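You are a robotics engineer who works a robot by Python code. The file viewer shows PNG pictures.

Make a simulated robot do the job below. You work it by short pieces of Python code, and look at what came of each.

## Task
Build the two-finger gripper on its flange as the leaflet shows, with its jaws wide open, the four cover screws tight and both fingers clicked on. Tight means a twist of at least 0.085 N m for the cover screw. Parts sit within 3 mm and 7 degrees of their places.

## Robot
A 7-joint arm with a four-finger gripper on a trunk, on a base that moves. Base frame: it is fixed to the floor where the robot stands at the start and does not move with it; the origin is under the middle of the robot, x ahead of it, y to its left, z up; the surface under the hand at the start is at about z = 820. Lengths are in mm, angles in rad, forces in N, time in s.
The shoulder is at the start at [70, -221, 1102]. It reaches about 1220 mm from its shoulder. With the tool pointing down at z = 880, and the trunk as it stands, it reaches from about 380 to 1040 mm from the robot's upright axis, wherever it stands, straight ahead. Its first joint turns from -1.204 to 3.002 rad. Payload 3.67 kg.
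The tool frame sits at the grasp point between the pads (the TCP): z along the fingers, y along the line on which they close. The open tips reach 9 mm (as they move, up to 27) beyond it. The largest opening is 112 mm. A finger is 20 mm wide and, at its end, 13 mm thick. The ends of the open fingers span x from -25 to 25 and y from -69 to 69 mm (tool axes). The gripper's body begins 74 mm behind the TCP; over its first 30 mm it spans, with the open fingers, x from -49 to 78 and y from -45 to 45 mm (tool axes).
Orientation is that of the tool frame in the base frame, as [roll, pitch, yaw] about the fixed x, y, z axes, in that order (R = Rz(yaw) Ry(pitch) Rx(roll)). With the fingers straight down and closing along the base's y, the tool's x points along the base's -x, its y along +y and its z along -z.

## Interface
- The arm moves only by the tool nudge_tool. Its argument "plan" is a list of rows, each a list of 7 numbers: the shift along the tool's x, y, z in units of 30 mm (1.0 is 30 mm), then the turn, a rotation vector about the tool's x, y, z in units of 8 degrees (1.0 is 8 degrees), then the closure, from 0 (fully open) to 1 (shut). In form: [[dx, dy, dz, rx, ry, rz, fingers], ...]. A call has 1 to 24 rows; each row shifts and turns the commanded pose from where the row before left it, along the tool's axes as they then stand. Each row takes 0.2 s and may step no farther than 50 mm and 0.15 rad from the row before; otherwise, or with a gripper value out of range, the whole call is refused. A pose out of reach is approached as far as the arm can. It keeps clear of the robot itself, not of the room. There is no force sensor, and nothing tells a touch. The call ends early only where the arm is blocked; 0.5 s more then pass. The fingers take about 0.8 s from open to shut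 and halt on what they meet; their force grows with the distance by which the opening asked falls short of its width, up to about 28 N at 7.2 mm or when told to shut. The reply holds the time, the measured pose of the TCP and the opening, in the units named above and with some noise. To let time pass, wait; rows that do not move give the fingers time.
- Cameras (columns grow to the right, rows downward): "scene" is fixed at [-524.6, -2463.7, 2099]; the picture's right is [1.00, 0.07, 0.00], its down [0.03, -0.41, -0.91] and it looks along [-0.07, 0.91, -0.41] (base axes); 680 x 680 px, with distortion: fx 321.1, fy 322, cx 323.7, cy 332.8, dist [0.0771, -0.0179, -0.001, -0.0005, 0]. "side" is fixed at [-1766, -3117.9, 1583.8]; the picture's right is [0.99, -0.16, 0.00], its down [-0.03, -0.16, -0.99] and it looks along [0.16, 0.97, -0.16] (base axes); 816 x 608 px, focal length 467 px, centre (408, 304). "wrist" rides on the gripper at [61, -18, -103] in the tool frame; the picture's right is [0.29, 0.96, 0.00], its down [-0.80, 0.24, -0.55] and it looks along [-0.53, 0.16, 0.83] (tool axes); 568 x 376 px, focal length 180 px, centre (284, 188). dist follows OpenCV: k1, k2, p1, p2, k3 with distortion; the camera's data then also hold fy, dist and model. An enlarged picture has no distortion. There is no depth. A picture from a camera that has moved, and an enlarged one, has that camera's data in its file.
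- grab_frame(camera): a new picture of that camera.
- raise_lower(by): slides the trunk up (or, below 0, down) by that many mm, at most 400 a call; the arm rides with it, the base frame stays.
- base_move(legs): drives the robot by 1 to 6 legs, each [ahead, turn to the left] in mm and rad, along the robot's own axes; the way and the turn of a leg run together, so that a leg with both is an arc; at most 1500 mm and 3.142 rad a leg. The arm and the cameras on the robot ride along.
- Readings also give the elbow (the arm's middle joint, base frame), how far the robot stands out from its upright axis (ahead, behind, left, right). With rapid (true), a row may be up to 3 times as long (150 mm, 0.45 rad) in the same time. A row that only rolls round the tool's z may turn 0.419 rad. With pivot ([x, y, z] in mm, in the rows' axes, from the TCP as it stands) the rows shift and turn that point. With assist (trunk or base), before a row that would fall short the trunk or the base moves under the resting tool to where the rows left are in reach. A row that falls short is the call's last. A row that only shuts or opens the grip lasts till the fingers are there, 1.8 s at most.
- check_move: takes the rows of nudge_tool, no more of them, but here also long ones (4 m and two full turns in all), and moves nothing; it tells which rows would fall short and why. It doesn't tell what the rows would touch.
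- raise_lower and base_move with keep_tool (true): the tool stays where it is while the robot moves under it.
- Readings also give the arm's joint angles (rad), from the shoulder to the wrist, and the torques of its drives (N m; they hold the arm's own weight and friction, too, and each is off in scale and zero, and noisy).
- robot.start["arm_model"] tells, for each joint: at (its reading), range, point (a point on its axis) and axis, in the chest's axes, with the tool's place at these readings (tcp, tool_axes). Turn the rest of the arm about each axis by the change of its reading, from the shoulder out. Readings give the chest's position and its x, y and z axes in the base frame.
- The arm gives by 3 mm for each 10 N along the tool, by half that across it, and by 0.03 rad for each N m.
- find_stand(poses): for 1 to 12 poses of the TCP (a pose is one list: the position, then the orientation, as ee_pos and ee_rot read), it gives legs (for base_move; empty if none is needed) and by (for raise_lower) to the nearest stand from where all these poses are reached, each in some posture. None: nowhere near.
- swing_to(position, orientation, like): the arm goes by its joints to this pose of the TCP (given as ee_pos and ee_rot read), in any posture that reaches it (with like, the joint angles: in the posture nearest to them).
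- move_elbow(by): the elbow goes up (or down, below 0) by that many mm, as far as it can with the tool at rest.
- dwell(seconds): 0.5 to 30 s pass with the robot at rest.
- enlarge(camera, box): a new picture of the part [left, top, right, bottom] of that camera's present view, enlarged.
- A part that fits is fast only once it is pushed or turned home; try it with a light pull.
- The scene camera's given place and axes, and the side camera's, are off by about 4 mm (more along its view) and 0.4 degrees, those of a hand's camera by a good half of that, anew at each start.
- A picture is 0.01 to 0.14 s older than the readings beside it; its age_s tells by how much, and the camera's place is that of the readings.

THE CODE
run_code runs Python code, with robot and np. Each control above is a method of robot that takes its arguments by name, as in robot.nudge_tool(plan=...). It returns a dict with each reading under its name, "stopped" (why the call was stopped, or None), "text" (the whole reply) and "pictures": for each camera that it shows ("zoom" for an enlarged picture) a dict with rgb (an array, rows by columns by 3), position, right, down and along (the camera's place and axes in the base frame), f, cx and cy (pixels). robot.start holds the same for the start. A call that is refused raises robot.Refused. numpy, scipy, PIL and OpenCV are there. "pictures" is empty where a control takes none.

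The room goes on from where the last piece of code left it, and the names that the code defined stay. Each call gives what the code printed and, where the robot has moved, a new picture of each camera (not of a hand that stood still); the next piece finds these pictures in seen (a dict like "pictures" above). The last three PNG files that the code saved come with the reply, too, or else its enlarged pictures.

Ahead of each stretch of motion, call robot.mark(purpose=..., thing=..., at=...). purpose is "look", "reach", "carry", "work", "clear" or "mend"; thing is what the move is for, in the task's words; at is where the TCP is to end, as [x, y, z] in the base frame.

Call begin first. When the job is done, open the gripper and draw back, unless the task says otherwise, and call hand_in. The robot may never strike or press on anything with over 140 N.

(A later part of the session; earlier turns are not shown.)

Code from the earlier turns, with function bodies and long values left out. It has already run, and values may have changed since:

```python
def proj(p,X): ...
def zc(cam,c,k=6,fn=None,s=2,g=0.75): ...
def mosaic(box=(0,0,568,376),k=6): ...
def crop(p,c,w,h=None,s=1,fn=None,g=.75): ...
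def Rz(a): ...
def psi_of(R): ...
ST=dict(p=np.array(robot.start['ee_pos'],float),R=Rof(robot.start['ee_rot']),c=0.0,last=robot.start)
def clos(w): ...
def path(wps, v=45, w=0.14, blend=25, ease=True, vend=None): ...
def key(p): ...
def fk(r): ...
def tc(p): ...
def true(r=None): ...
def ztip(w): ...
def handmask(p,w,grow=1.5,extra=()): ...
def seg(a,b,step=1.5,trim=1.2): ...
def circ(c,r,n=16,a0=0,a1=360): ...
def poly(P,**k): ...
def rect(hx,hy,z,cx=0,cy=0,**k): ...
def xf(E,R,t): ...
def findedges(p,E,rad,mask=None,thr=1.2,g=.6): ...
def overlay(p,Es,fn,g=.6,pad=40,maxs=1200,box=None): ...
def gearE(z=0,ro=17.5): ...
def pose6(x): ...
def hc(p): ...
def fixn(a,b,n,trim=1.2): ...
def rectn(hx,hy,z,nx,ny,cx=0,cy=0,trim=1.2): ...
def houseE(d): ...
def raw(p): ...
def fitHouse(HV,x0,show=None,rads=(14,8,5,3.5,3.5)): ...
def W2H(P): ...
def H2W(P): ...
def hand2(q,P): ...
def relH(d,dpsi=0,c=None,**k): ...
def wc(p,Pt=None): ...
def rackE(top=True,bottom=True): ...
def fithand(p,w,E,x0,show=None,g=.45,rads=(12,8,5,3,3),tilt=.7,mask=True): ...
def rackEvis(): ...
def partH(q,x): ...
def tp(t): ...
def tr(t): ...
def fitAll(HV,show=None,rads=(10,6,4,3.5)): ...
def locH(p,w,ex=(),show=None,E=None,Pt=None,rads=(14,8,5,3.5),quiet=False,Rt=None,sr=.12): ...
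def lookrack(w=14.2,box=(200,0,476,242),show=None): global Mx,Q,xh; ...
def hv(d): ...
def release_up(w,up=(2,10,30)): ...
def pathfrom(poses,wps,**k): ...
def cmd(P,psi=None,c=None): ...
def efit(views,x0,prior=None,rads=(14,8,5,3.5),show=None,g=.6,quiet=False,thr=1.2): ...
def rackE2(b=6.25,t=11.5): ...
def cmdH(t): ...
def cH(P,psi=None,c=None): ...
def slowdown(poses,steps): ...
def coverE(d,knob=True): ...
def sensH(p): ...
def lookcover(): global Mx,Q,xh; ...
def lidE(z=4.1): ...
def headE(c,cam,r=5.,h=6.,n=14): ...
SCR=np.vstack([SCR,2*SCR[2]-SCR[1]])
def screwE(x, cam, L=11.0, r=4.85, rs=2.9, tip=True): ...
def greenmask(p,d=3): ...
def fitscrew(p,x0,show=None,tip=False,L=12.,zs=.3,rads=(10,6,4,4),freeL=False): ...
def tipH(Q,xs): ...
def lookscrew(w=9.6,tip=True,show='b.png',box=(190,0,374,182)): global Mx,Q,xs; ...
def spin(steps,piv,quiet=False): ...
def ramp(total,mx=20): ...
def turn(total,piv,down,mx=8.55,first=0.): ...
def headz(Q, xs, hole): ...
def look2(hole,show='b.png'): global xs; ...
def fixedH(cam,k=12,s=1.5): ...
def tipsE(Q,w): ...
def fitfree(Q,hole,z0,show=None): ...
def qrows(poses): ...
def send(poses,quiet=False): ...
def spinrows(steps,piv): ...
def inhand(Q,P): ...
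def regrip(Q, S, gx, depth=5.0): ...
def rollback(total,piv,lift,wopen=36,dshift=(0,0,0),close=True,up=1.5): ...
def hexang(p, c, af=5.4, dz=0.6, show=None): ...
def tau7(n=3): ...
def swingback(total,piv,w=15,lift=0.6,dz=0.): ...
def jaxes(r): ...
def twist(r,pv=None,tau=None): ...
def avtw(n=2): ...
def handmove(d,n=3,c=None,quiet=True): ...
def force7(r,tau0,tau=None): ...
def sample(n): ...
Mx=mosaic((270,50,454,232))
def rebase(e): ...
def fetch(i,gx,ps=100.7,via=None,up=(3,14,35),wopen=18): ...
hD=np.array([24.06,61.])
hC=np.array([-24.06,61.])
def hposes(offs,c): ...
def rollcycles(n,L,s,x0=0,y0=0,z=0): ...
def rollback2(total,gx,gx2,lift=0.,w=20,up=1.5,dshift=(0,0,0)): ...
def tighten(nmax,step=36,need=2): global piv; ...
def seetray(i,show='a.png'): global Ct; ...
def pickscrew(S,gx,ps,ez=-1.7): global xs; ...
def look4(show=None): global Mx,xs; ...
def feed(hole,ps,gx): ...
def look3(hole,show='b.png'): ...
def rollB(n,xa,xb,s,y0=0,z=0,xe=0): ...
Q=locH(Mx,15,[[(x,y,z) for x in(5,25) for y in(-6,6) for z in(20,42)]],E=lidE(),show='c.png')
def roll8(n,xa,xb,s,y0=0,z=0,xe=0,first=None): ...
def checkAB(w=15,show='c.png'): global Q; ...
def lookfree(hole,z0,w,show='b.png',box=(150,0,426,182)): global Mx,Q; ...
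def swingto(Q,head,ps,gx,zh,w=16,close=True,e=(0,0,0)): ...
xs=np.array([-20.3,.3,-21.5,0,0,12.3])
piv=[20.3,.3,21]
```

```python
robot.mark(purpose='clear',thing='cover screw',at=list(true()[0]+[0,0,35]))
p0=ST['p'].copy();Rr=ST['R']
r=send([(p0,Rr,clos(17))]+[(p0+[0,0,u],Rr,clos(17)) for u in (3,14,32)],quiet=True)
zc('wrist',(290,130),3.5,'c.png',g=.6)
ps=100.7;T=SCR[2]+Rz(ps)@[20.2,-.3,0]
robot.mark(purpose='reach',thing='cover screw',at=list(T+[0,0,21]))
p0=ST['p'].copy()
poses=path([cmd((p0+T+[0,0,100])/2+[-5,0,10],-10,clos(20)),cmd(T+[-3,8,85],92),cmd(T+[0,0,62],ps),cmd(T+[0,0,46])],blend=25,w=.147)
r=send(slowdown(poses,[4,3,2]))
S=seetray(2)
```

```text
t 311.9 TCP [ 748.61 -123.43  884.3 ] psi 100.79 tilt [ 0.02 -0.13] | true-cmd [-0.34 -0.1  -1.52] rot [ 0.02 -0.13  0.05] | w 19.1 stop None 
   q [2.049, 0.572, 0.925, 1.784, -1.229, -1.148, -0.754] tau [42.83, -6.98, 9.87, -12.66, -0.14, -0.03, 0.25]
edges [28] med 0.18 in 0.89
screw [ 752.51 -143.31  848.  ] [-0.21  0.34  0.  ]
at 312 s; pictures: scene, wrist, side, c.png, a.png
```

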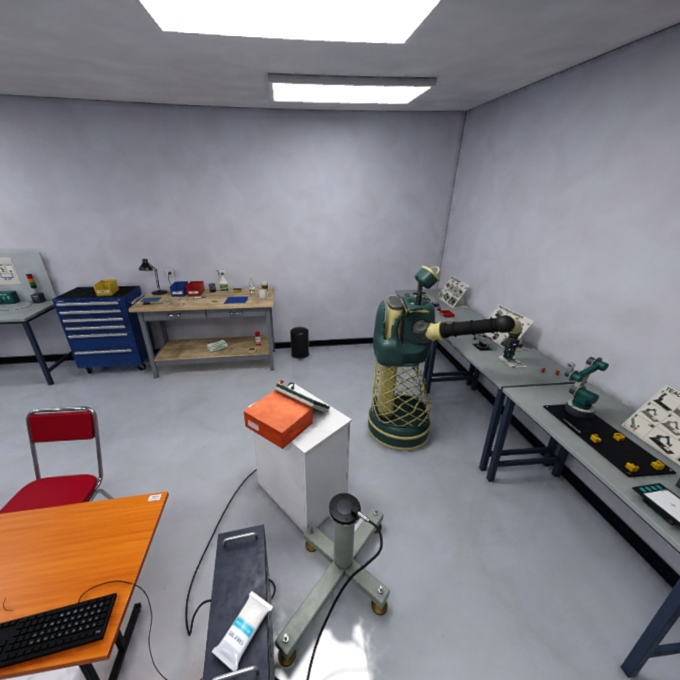

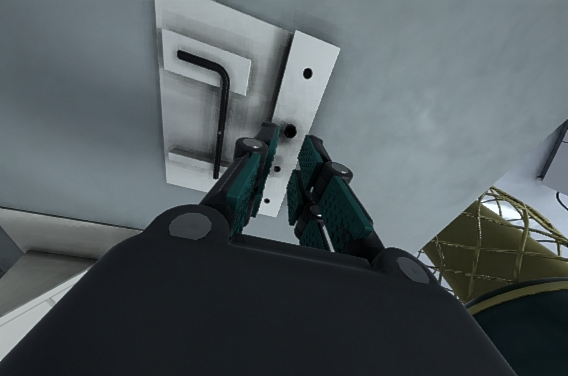

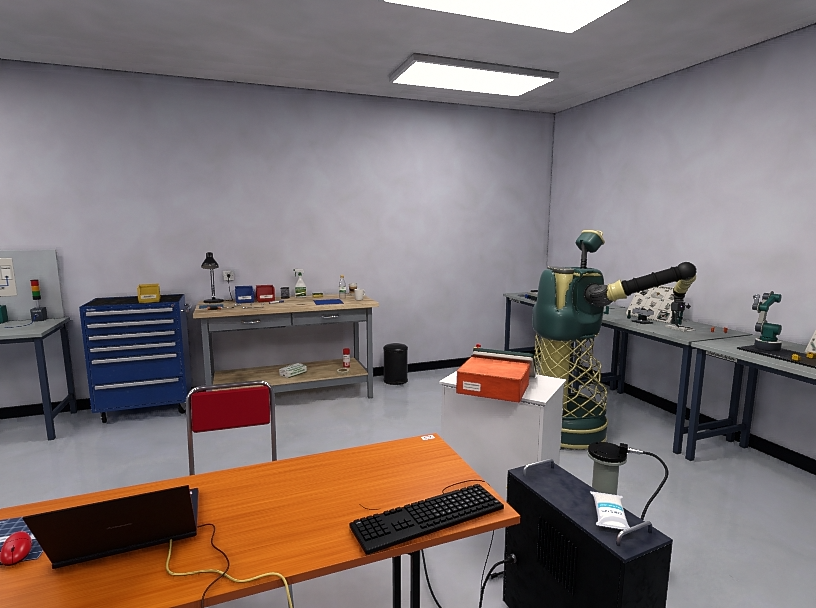

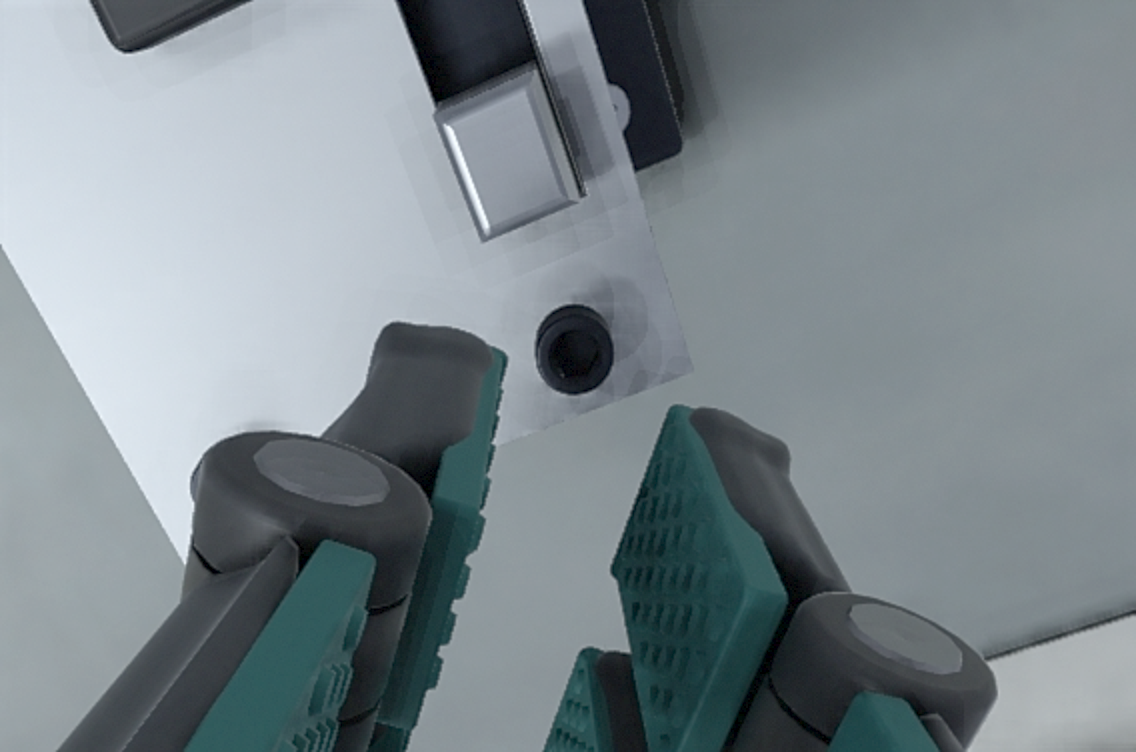

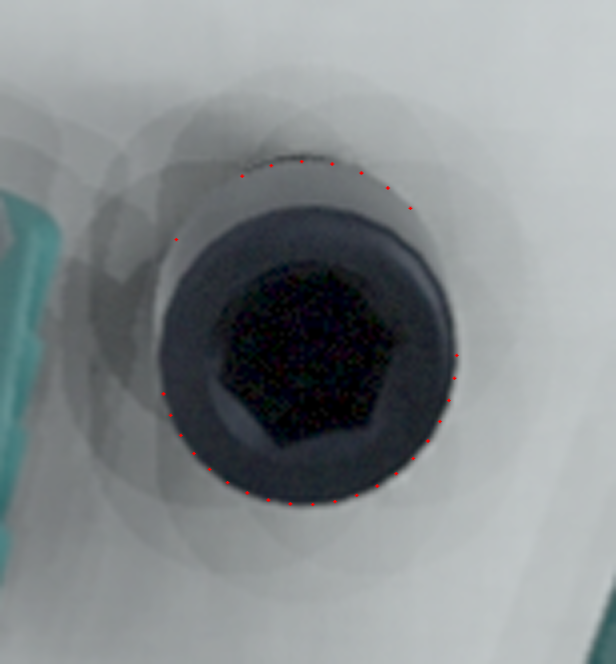

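```python
pickscrew(S,20.2,100.7,ez=-1.5)
```

```text
[ 749.05 -123.4   869.1 ] [  0.44   0.03 -15.21]
t 313.5 TCP [ 748.84 -124.02  868.62] psi 100.77 tilt [ 0.05 -0.1 ] | true-cmd [-0.4  -0.74 -1.9 ] rot [ 0.05 -0.1   0.03] | w 10.0 stop None 
   q [2.035, 0.567, 0.911, 1.784, -1.241, -1.126, -0.749] tau [42.71, -6.25, 9.86, -12.3, 0.01, -0.16, 0.16]
edges [12] med 0.5 in 0.92
   screw x -19.48 socket in hand (58, 1.3) force [-0.65 -0.26] twist -0.06
[-19.48   0.38 -21.04   0.01   0.02  12.3 ]
at 314 s; pictures: scene, wrist, side, a.png
```

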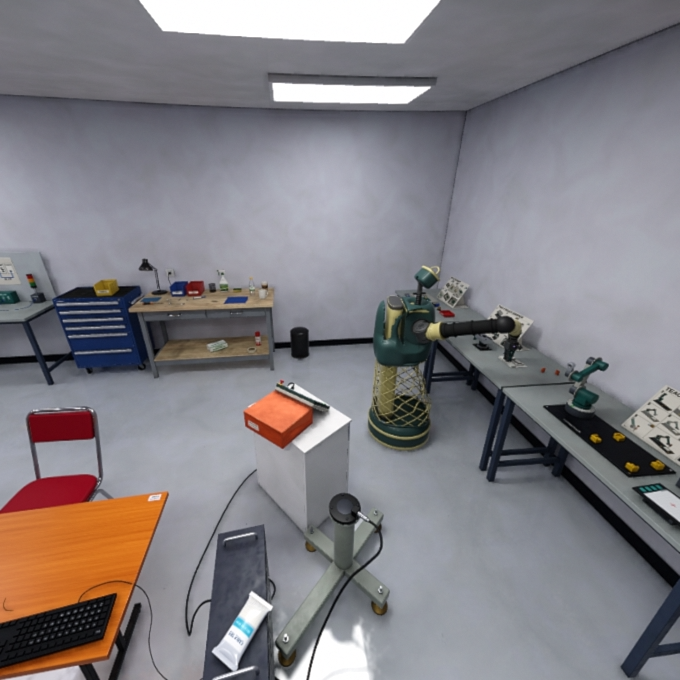

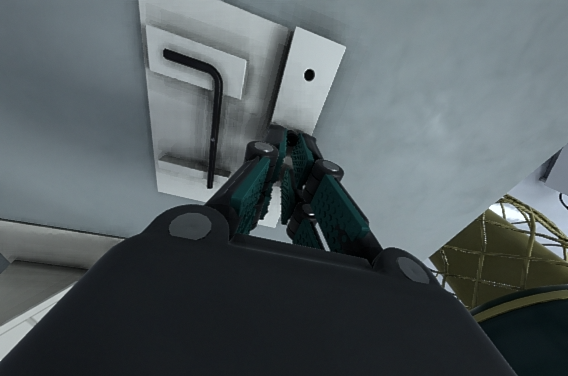

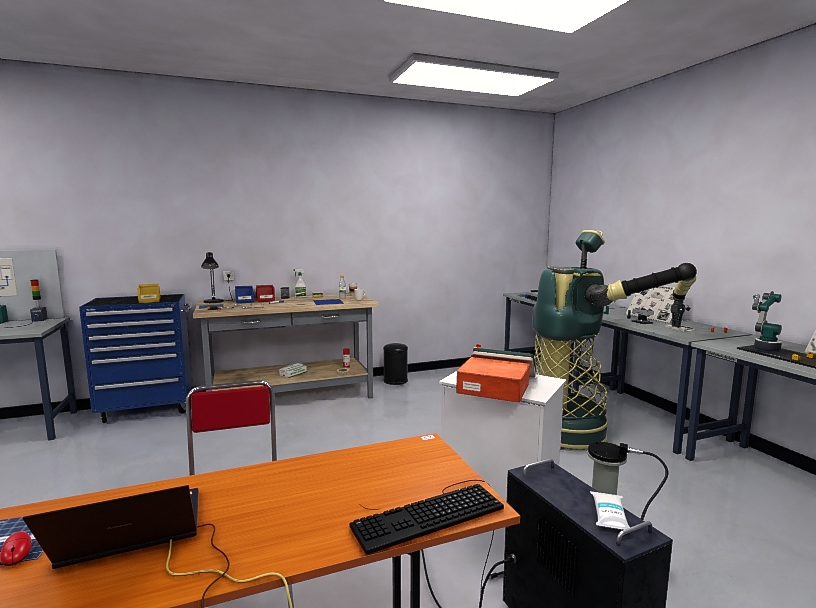

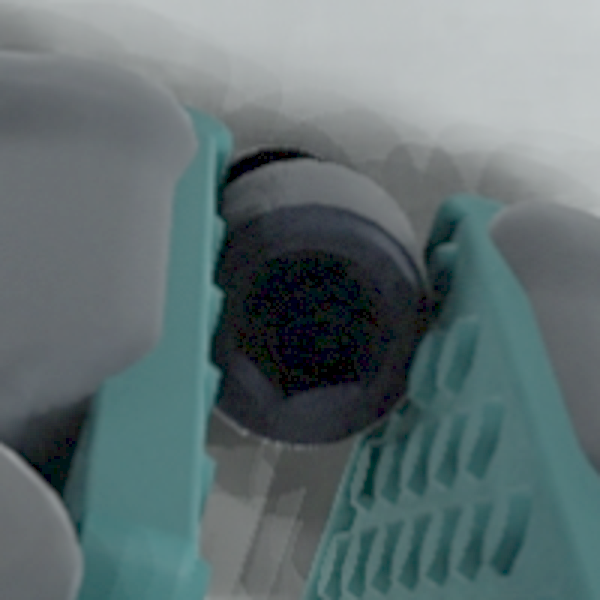

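```python
TH=np.r_[hC,48.3]+Rz(130)@[19.5,-.3,0]
robot.mark(purpose='carry',thing='cover screw',at=list(H2W(TH)))
p0=ST['p'].copy();Rr=ST['R']
poses=[(p0+[0,0,u],Rr,1.0) for u in(3,10,22)]
poses=pathfrom(poses,[(p0+[-12,25,100],None,None),cH([5,-85,82],110),cH(TH+[0,0,28],130),cH(TH+[0,0,7],130)],blend=25)
poses=slowdown(poses,[3,2.5,1.5]);print(len(poses))
r=send(poses)
def lookscrew(w=9.6,tip=True,show='b.png',box=(150,0,426,182)):
    global Q,xs,Mx
    Mx=mosaic(box);Q=locH(Mx,w,[[(x,y,z) for x in(5,25) for y in(-6,6) for z in(20,42)]],E=lidE(),quiet=False,rads=(20,14,8,5,3.5))
    xs=fitscrew(Mx,xs,None,tip,L=12.3)
    print('hand',Q['Pt'],'psi %.1f'%psi_of(Q['Rt']),'screw in hand',xs,'head',hand2(Q,xs[:3]),'tip',tipH(Q,xs))
    if show:
        c=proj(hc(Mx),xs[:3]-[0,0,5]);crop(Mx,c,260,260,3.,show,g=.45)
lookscrew()
```

```text
18
t 317.4 TCP [611.35 203.17 963.35] psi 140.55 tilt [0.03 0.02] | true-cmd [ 1.13  0.02 -2.87] rot [ 0.03  0.02 -0.19] | w 10.0 stop None 
   q [2.058, 0.117, 1.211, 1.766, -1.122, -1.218, -0.974] tau [41.58, 3.47, 9.28, -14.12, -0.11, 0.04, 0.25]
edges [113] med 0.35 in 0.96
corr [-0.6   0.6  -0.12  0.07  0.06 -0.02] hand in housing [-36.21  77.13  46.1 ] psi 129.83 tilt [0.1  0.07]
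edges [23] med 0.43 in 0.96
hand [-36.21  77.13  46.1 ] psi 129.8 screw in hand [-19.38   0.39 -20.96  -0.05   1.02  12.3 ] head [-24.13  62.04  25.09] tip [-23.93  61.83   6.79]
at 317 s; pictures: scene, wrist, side, b.png
```

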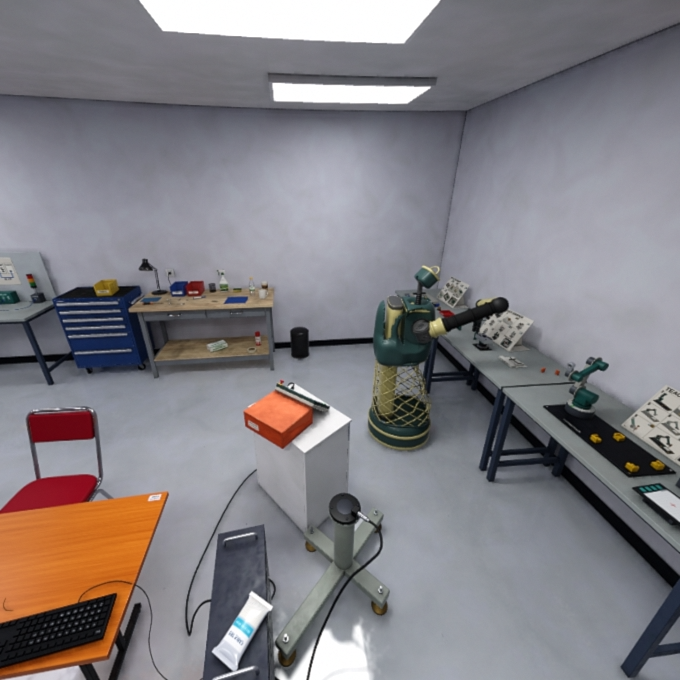

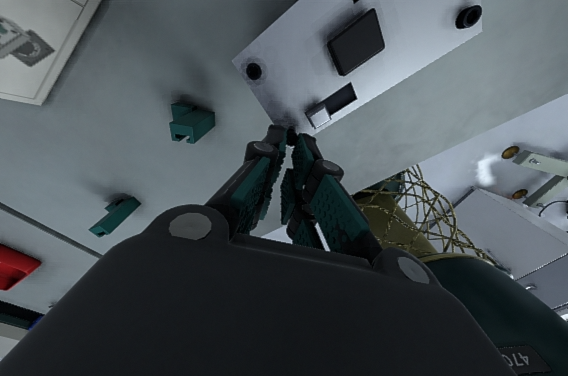

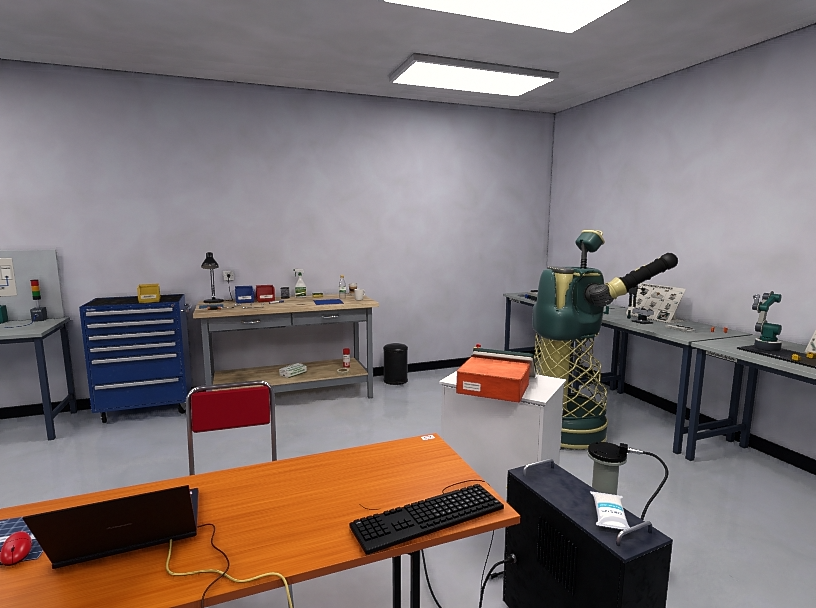

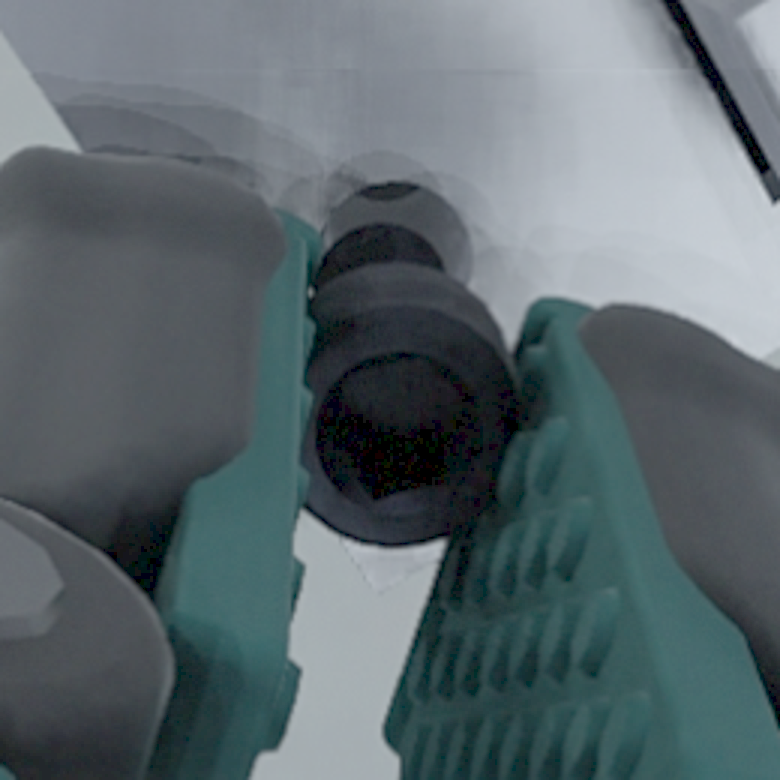

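```python
MF4=wc(mosaic((145,90,239,152)));MF5=wc(mosaic((70,182,164,244)))
r=feed(hC,130,19.4)
z=look3(hC)
```

```text
t 319.1 TCP [609.97 202.61 952.99] psi 140.56 tilt [-0.04  0.01] | true-cmd [-0.33  0.3  -1.82] rot [-0.04  0.01 -0.18] | w 10.0 stop None 
   q [2.053, 0.113, 1.199, 1.772, -1.131, -1.204, -0.97] tau [41.6, 2.35, 9.75, -13.6, -0.12, 0.01, 0.24]
edges [104] med 0.43 in 0.98
corr [-0.08  0.33  0.1   0.04 -0.   -0.04] hand in housing [-37.04  76.52  35.89] psi 129.83 tilt [0.   0.02]
edges [15] med 0.79 in 1.0
hand [-37.04  76.52  35.89] psi 129.8 screw in hand [-19.42   0.46 -20.86   0.01   0.04  12.3 ] head [-24.96  61.31  15.02] tip [-24.96  61.3   -3.28]
head top by sight line 17.76 (miss 0.11) grip depth 7.97
socket angle in hand (7, 1.5) in housing 16.8
at 319 s; pictures: scene, wrist, side, b.png
```

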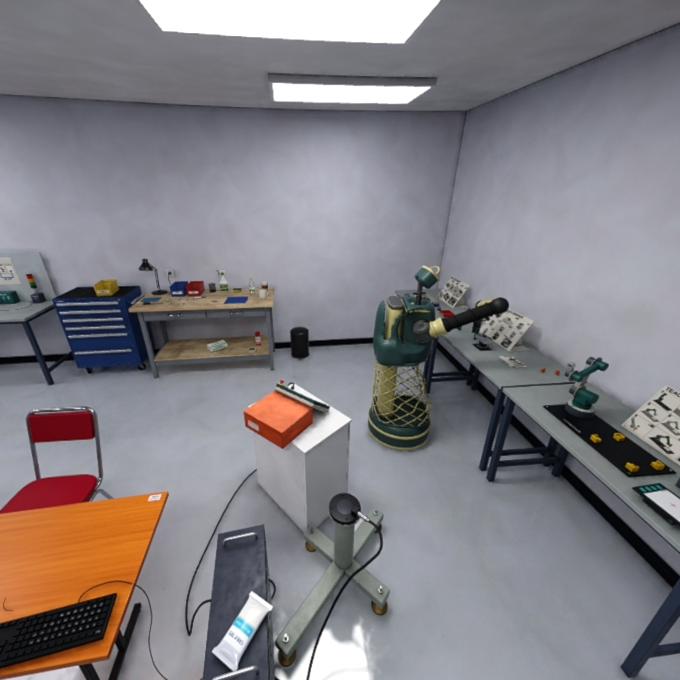

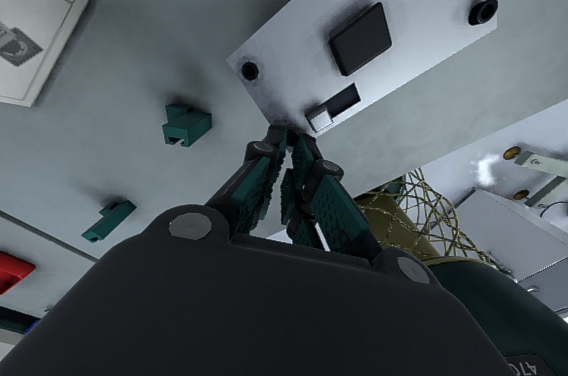

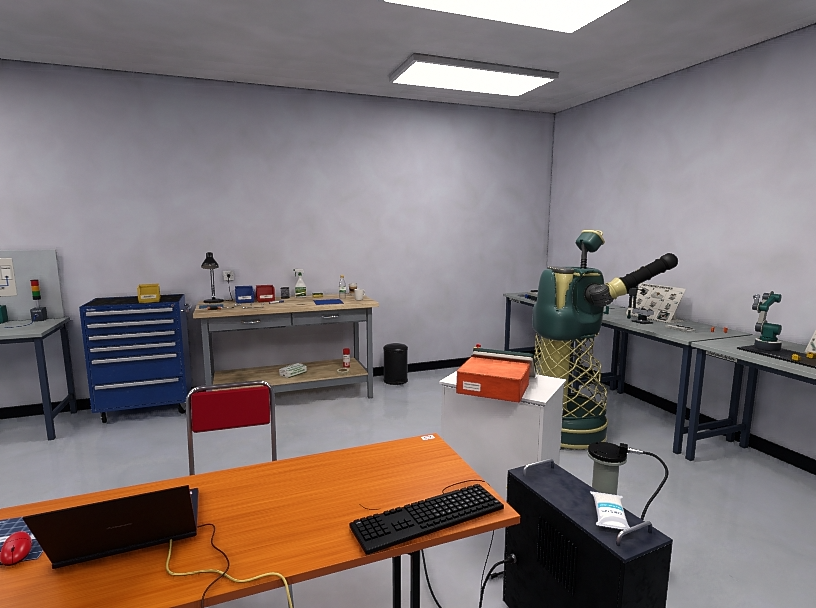

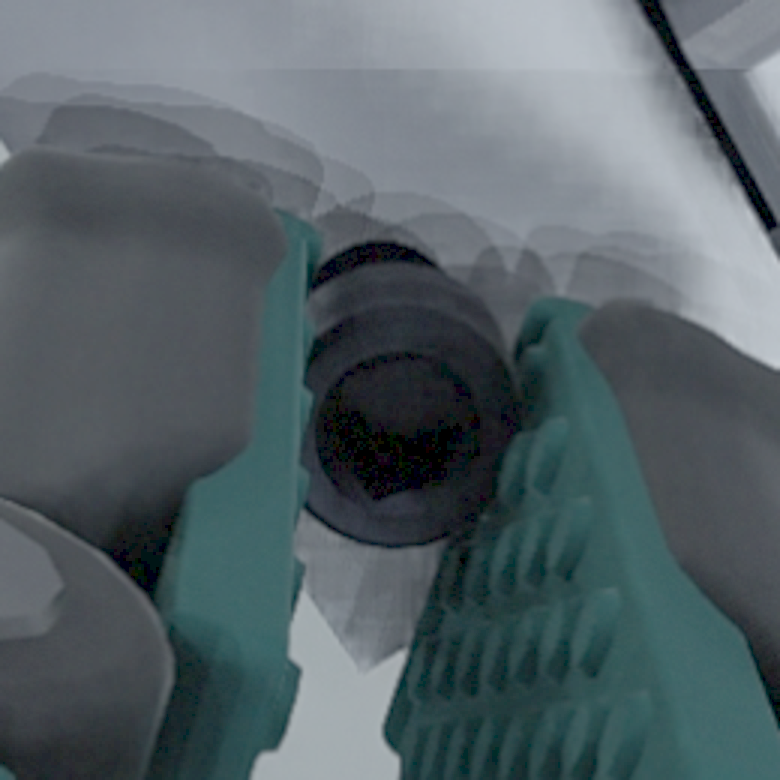

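```python
MF6=wc(mosaic((140,90,234,152)))
robot.mark(purpose='work',thing='cover screw',at=list(H2W(np.r_[hC,34.8]+Rz(90)@[19.4,-.3,0])))
p0=ST['p'].copy();Rr=ST['R'];d=hv([.9,-.4,0])
r=send([(p0+d*.7-[0,0,.6],Rr,1.),(p0+d-[0,0,1.2],Rr,1.)],quiet=True)
piv=[19.4,.3,21]
r=turn(40,piv,0.3,mx=8.5,first=0.9)
z=look3(hC)
```

```text
t 321.4 TCP [622.84 209.7  951.39] psi 100.33 tilt [0.23 0.  ] | true-cmd [ 0.13  1.12 -1.02] rot [ 0.23  0.01 -0.41] | w 10.0 stop None 
   q [2.117, 0.068, 1.115, 1.733, -1.042, -1.129, -0.335] tau [39.62, 6.05, 5.78, -17.24, -1.59, -1.08, 0.13]
edges [118] med 0.42 in 0.86
corr [-0.7   0.09  0.33 -0.01  0.06  0.04] hand in housing [-23.87  80.73  34.5 ] psi 89.68 tilt [0.22 0.02]
edges [14] med 0.43 in 1.0
hand [-23.87  80.73  34.5 ] psi 89.7 screw in hand [-19.42   0.38 -20.8    0.01   0.02  12.3 ] head [-24.37  61.4   13.62] tip [-24.38  61.46  -4.68]
head top by sight line 15.02 (miss 0.12) grip depth 6.62
socket angle in hand (1, 1.34) in housing 30.7
at 321 s; pictures: scene, wrist, side, b.png
```

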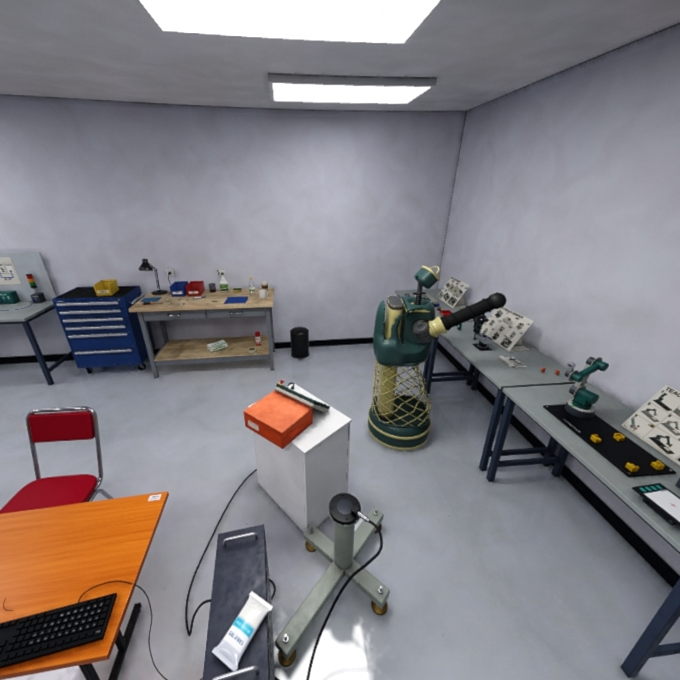

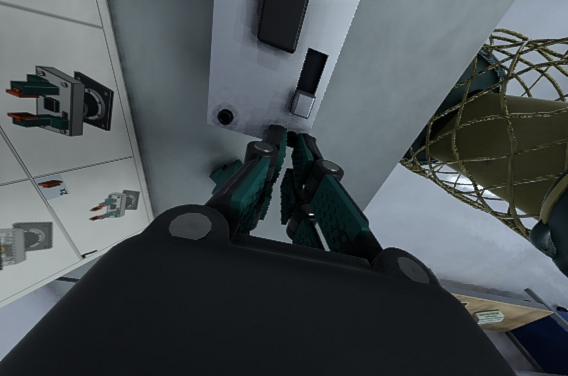

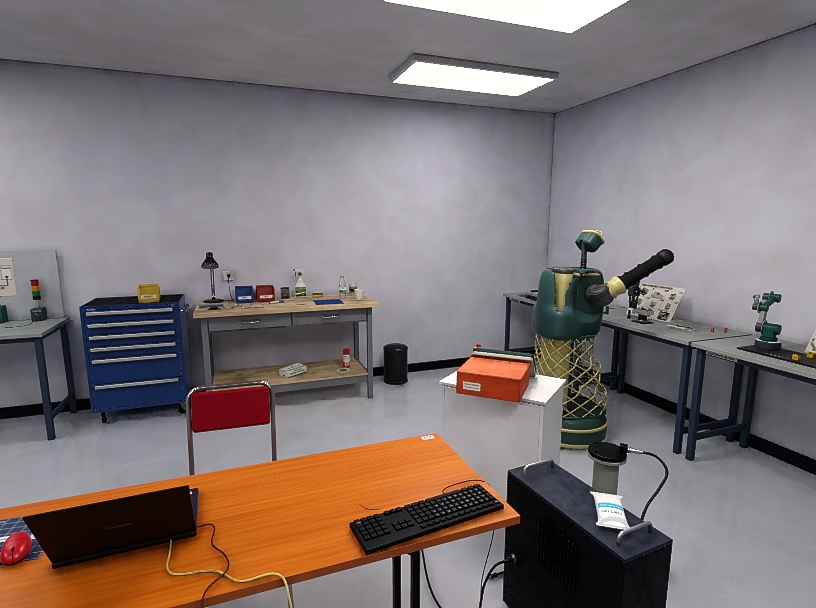

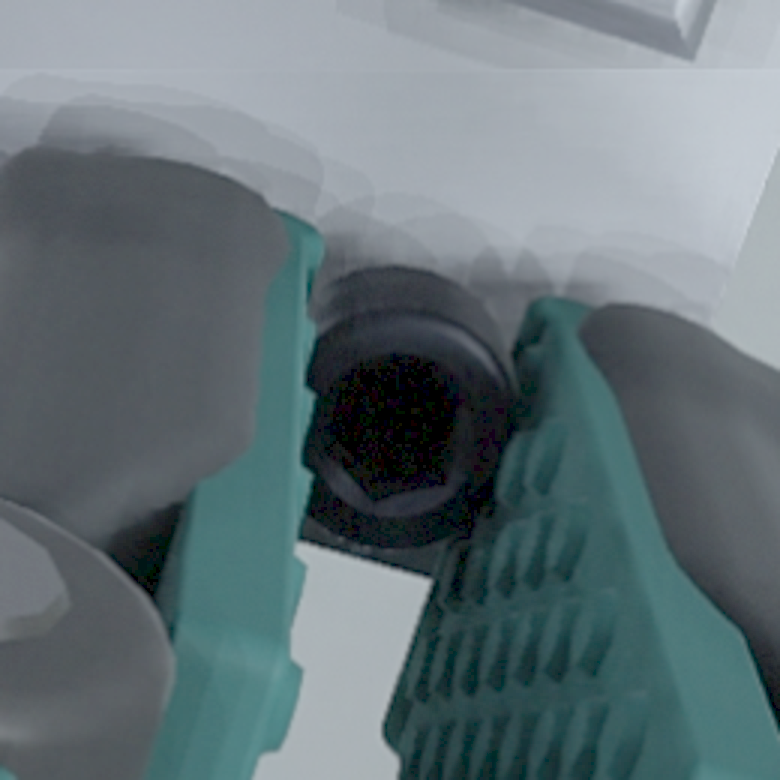

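```python
robot.mark(purpose='work',thing='cover screw',at=list(H2W(np.r_[hC,33]+Rz(90)@[20.2,-.3,0])))
o=[(0,0,.3)]+roll8(5,-7.3,3.6,6.6,y0=0,z=-1.2,xe=1.5)
o[-1]=(1.5,-.3,-1.2)
r=send(hposes(o,clos(15)))
x=lookfree(np.array([-24.3,61.3]),12.3,15)
m=greenmask(Q)
for nm,hole,z0 in(('D',hD,9.5),('C',hC,12.3)):
    for z in (z0-1.5,z0,z0+1.5):
        print(nm,z,efit([(Q,m,lambda x:headE(np.r_[x[:2],z],Q['position'],x[2],5.8,20))],[hole[0],hole[1],4.85],None,rads=(18,12,8,6,4,4),g=.5,thr=1.,quiet=True))
```

```text
t 330.9 TCP [622.43 209.8  949.71] psi 100.66 tilt [-0.04  0.03] | true-cmd [-0.29 -0.31 -1.51] rot [-0.04  0.03 -0.08] | w 14.0 stop None 
   q [2.121, 0.063, 1.11, 1.731, -1.038, -1.129, -0.342] tau [40.94, 4.27, 8.41, -15.57, -0.09, -0.03, 0.24]
edges [30] med 0.29 in 1.0
hand [-23.3   81.14  32.55] psi 89.9 head [-24.34  61.25  12.89] in hand [-19.88   1.   -19.67] socket (37, 1.24)
D 8.0 [24.29 61.56  4.89]
D 9.5 [23.95 61.11  4.83]
D 11.0 [23.61 60.67  4.77]
C 10.8 [-24.65  61.87   4.98]
C 12.3 [-24.43  61.41   4.91]
C 13.8 [-24.21  60.95   4.85]
at 331 s; pictures: scene, wrist, side, b.png
```

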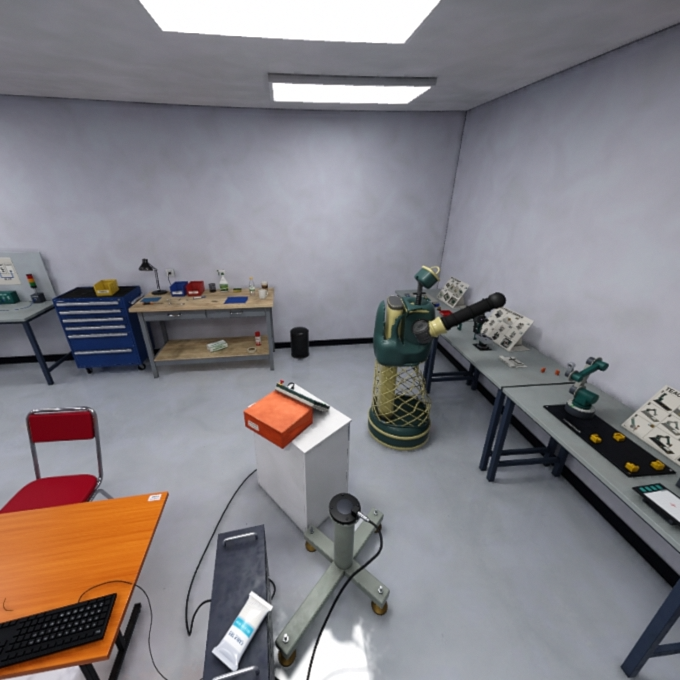

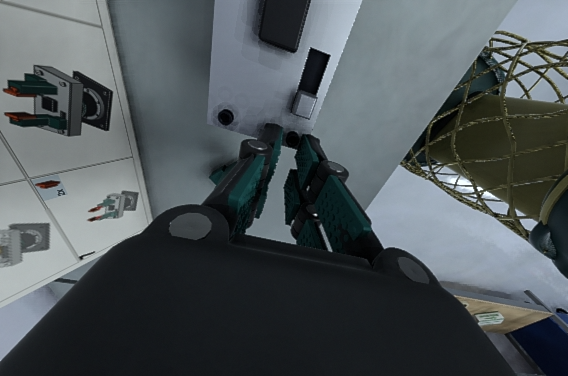

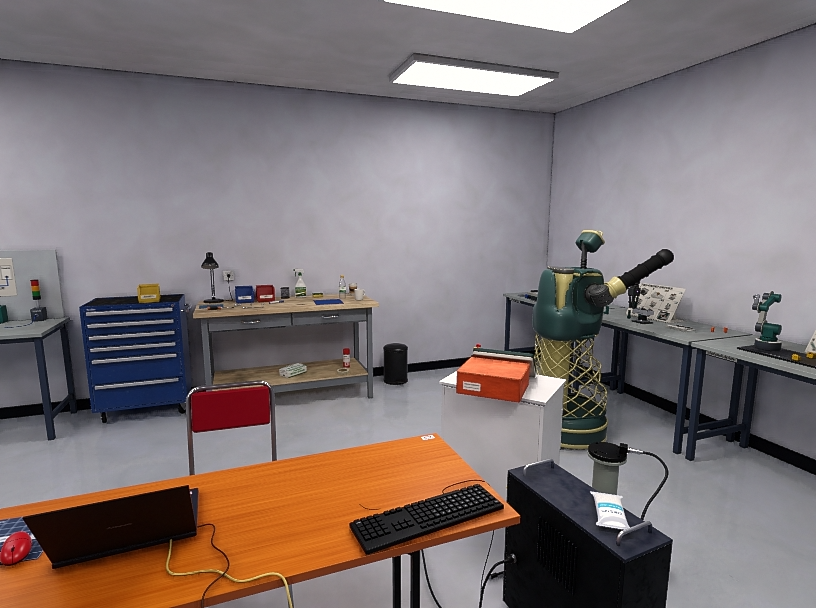

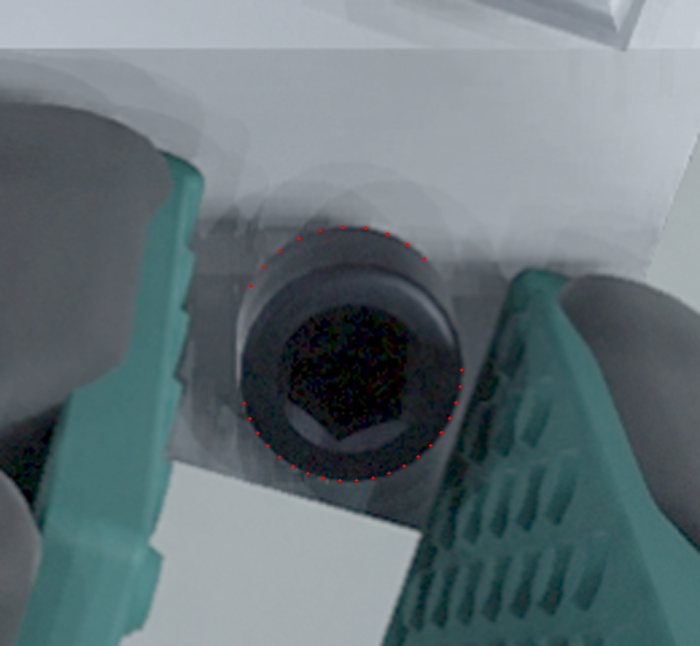

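```python
hC=np.array([-24.28,61.11])
o=roll8(9,-8.8,2.5,6.8,y0=.5,z=-.2)
o[-1]=(0,.2,-.2)
r=send(hposes(o,clos(15)))
x=lookfree(hC,10.,15)
```

```text
t 347.7 TCP [624.03 210.68 949.36] psi 100.63 tilt [-0.13 -0.09] | true-cmd [ 1.61  0.62 -1.56] rot [-0.13 -0.09 -0.11] | w 14.3 stop None 
   q [2.119, 0.061, 1.11, 1.728, -1.04, -1.131, -0.342] tau [38.76, 3.69, 8.19, -14.02, 0.15, -0.05, 0.26]
edges [29] med 0.24 in 0.97
hand [-22.03  81.25  32.39] psi 89.9 head [-24.28  61.11  10.44] in hand [-20.08   2.22 -22.01] socket (35, 1.2)
at 348 s; pictures: scene, wrist, side, b.png
```

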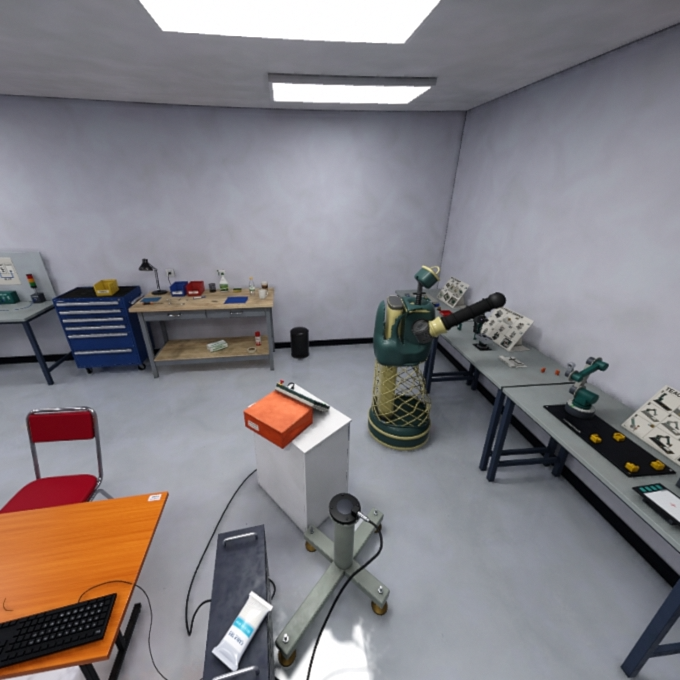

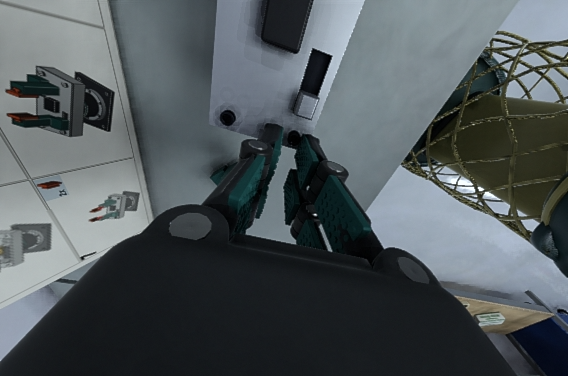

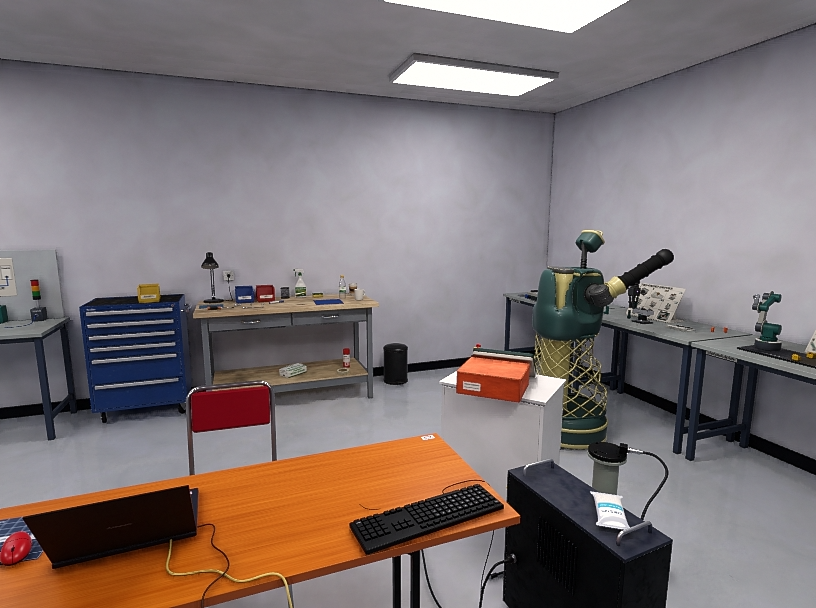

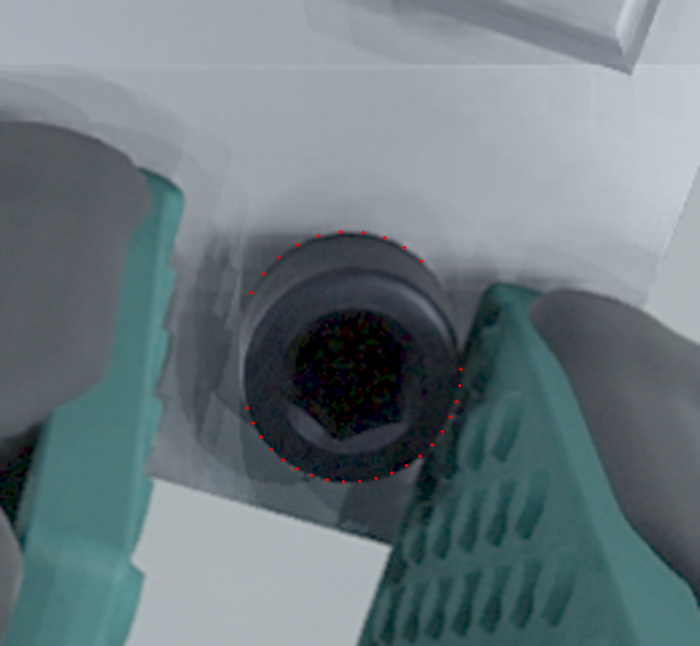

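```python
o=roll8(3,-8.8,2.5,7.0,y0=.6,z=-.2)
o[-1]=(0,1.2,-.2)
r=send(hposes(o,clos(15)))
x=lookfree(hC,9.8,15)
```

```text
t 353.5 TCP [621.68 211.07 948.7 ] psi 100.65 tilt [-0.16 -0.09] | true-cmd [ 0.44  1.24 -1.91] rot [-0.16 -0.09 -0.09] | w 14.6 stop None 
   q [2.122, 0.058, 1.107, 1.731, -1.037, -1.126, -0.34] tau [38.78, 3.79, 7.4, -14.74, -0.02, -0.21, 0.23]
edges [30] med 0.2 in 0.97
hand [-24.07  82.3   32.35] psi 89.9 head [-24.3   61.09   9.89] in hand [-21.14   0.22 -22.52] socket (25, 1.14)
at 353 s; pictures: scene, wrist, side, b.png
```

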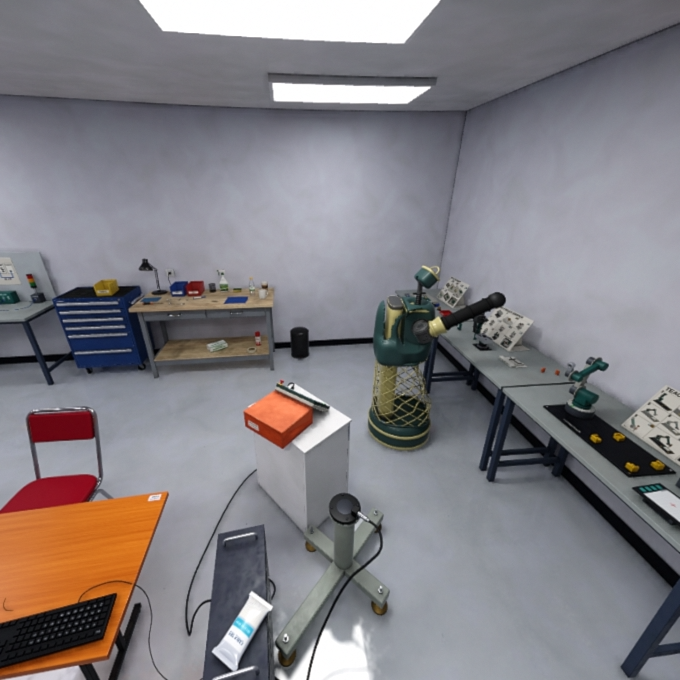

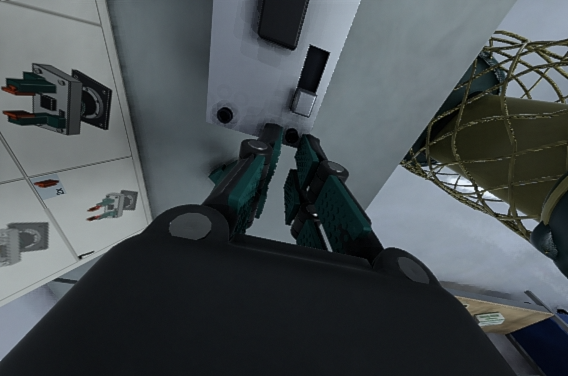

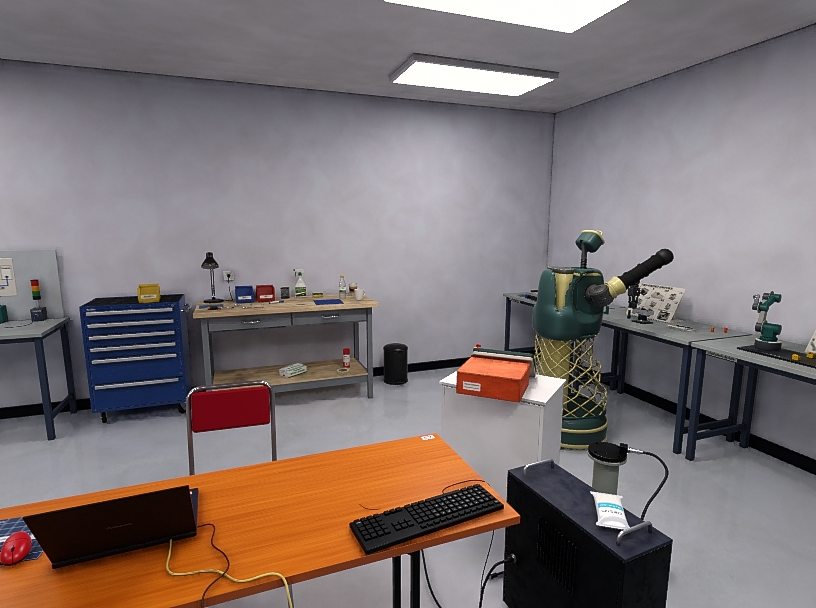

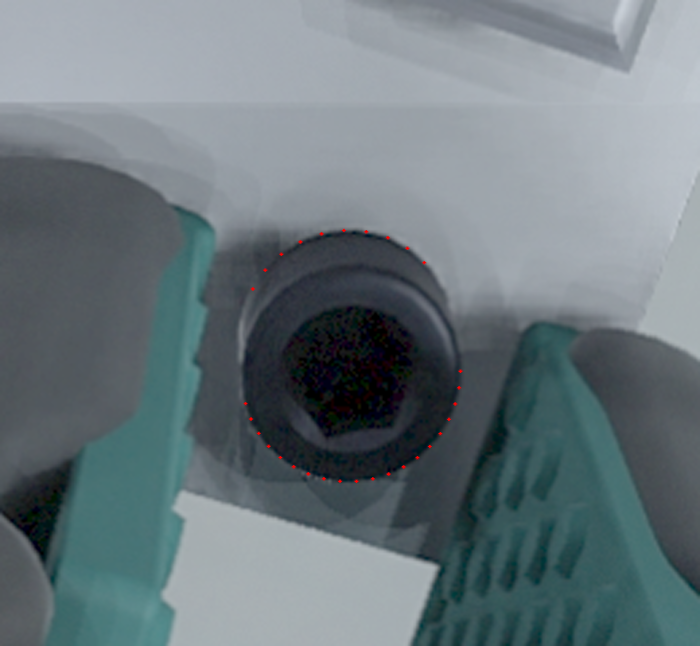

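```python
robot.mark(purpose='work',thing='cover screw',at=list(H2W(np.r_[hC,31.2]+Rz(51)@[20.2,-.3,0])))
r=send(swingto(Q,x,131,20.3,31.2,e=(0,.5,0)))
xs=np.array([-20.3,.3,-21.5,0,0,12.3]);z=look3(hC,None)
if abs(xs[0]+20.3)<1.2: h=tighten(2,40)
```

```text
t 355.6 TCP [609.45 202.51 948.91] psi 141.95 tilt [ 0.14 -0.31] | true-cmd [ 0.49  0.25 -0.51] rot [ 0.13 -0.31  0.09] | w 9.8 stop None 
   q [2.047, 0.115, 1.203, 1.775, -1.143, -1.203, -0.986] tau [37.65, 2.43, 7.72, -12.81, 0.26, -0.15, 0.15]
edges [101] med 0.42 in 0.95
corr [ 0.02  0.04  0.17  0.01 -0.01 -0.02] hand in housing [-37.45  76.17  31.85] psi 131.23 tilt [ 0.09 -0.34]
edges [14] med 0.16 in 1.0
hand [-37.45  76.17  31.85] psi 131.2 screw in hand [-20.23   0.23 -21.49  -0.02   0.01  12.3 ] head [-24.17  60.83  10.41] tip [-24.05  60.86  -7.89]
head top by sight line 9.76 (miss 0.20) grip depth 4.01
socket angle in hand (18, 1.21) in housing 29.2
edges [14] med 0.23 in 1.0
   screw x -20.22 socket in hand (23, 1.23) force [-1.53 -0.41] twist -0.09
t 357.4 TCP [621.66 209.44 949.03] psi 101.95 tilt [-0.21 -0.04] | true-cmd [ 0.85  0.06 -0.38] rot [-0.21 -0.04  0.09] | w 9.8 stop None 
   q [2.115, 0.065, 1.117, 1.733, -1.047, -1.138, -0.358] tau [37.81, 2.91, 6.67, -13.32, 0.32, -0.7, 0.29]
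edges [13] med 0.38 in 1.0
   screw x -20.22 socket in hand (16, 1.16) force [-1.95 -2.51] twist 0.03
slip [-7]
t 359.0 TCP [635.2  207.65 948.95] psi 62.22 tilt [0.07 0.14] | true-cmd [ 0.72  0.43 -0.46] rot [0.07 0.14 0.36] | w 9.8 stop None 
   q [2.194, 0.019, 1.012, 1.707, -0.923, -1.051, 0.239] tau [38.09, 5.03, 5.56, -13.55, 0.24, -0.91, 0.28]
edges [14] med 0.25 in 1.0
   screw x -20.03 socket in hand (19, 1.38) force [-2.09 -3.21] twist 0.06
slip [-7, 3]
at 359 s; pictures: scene, wrist, side, a.png
```

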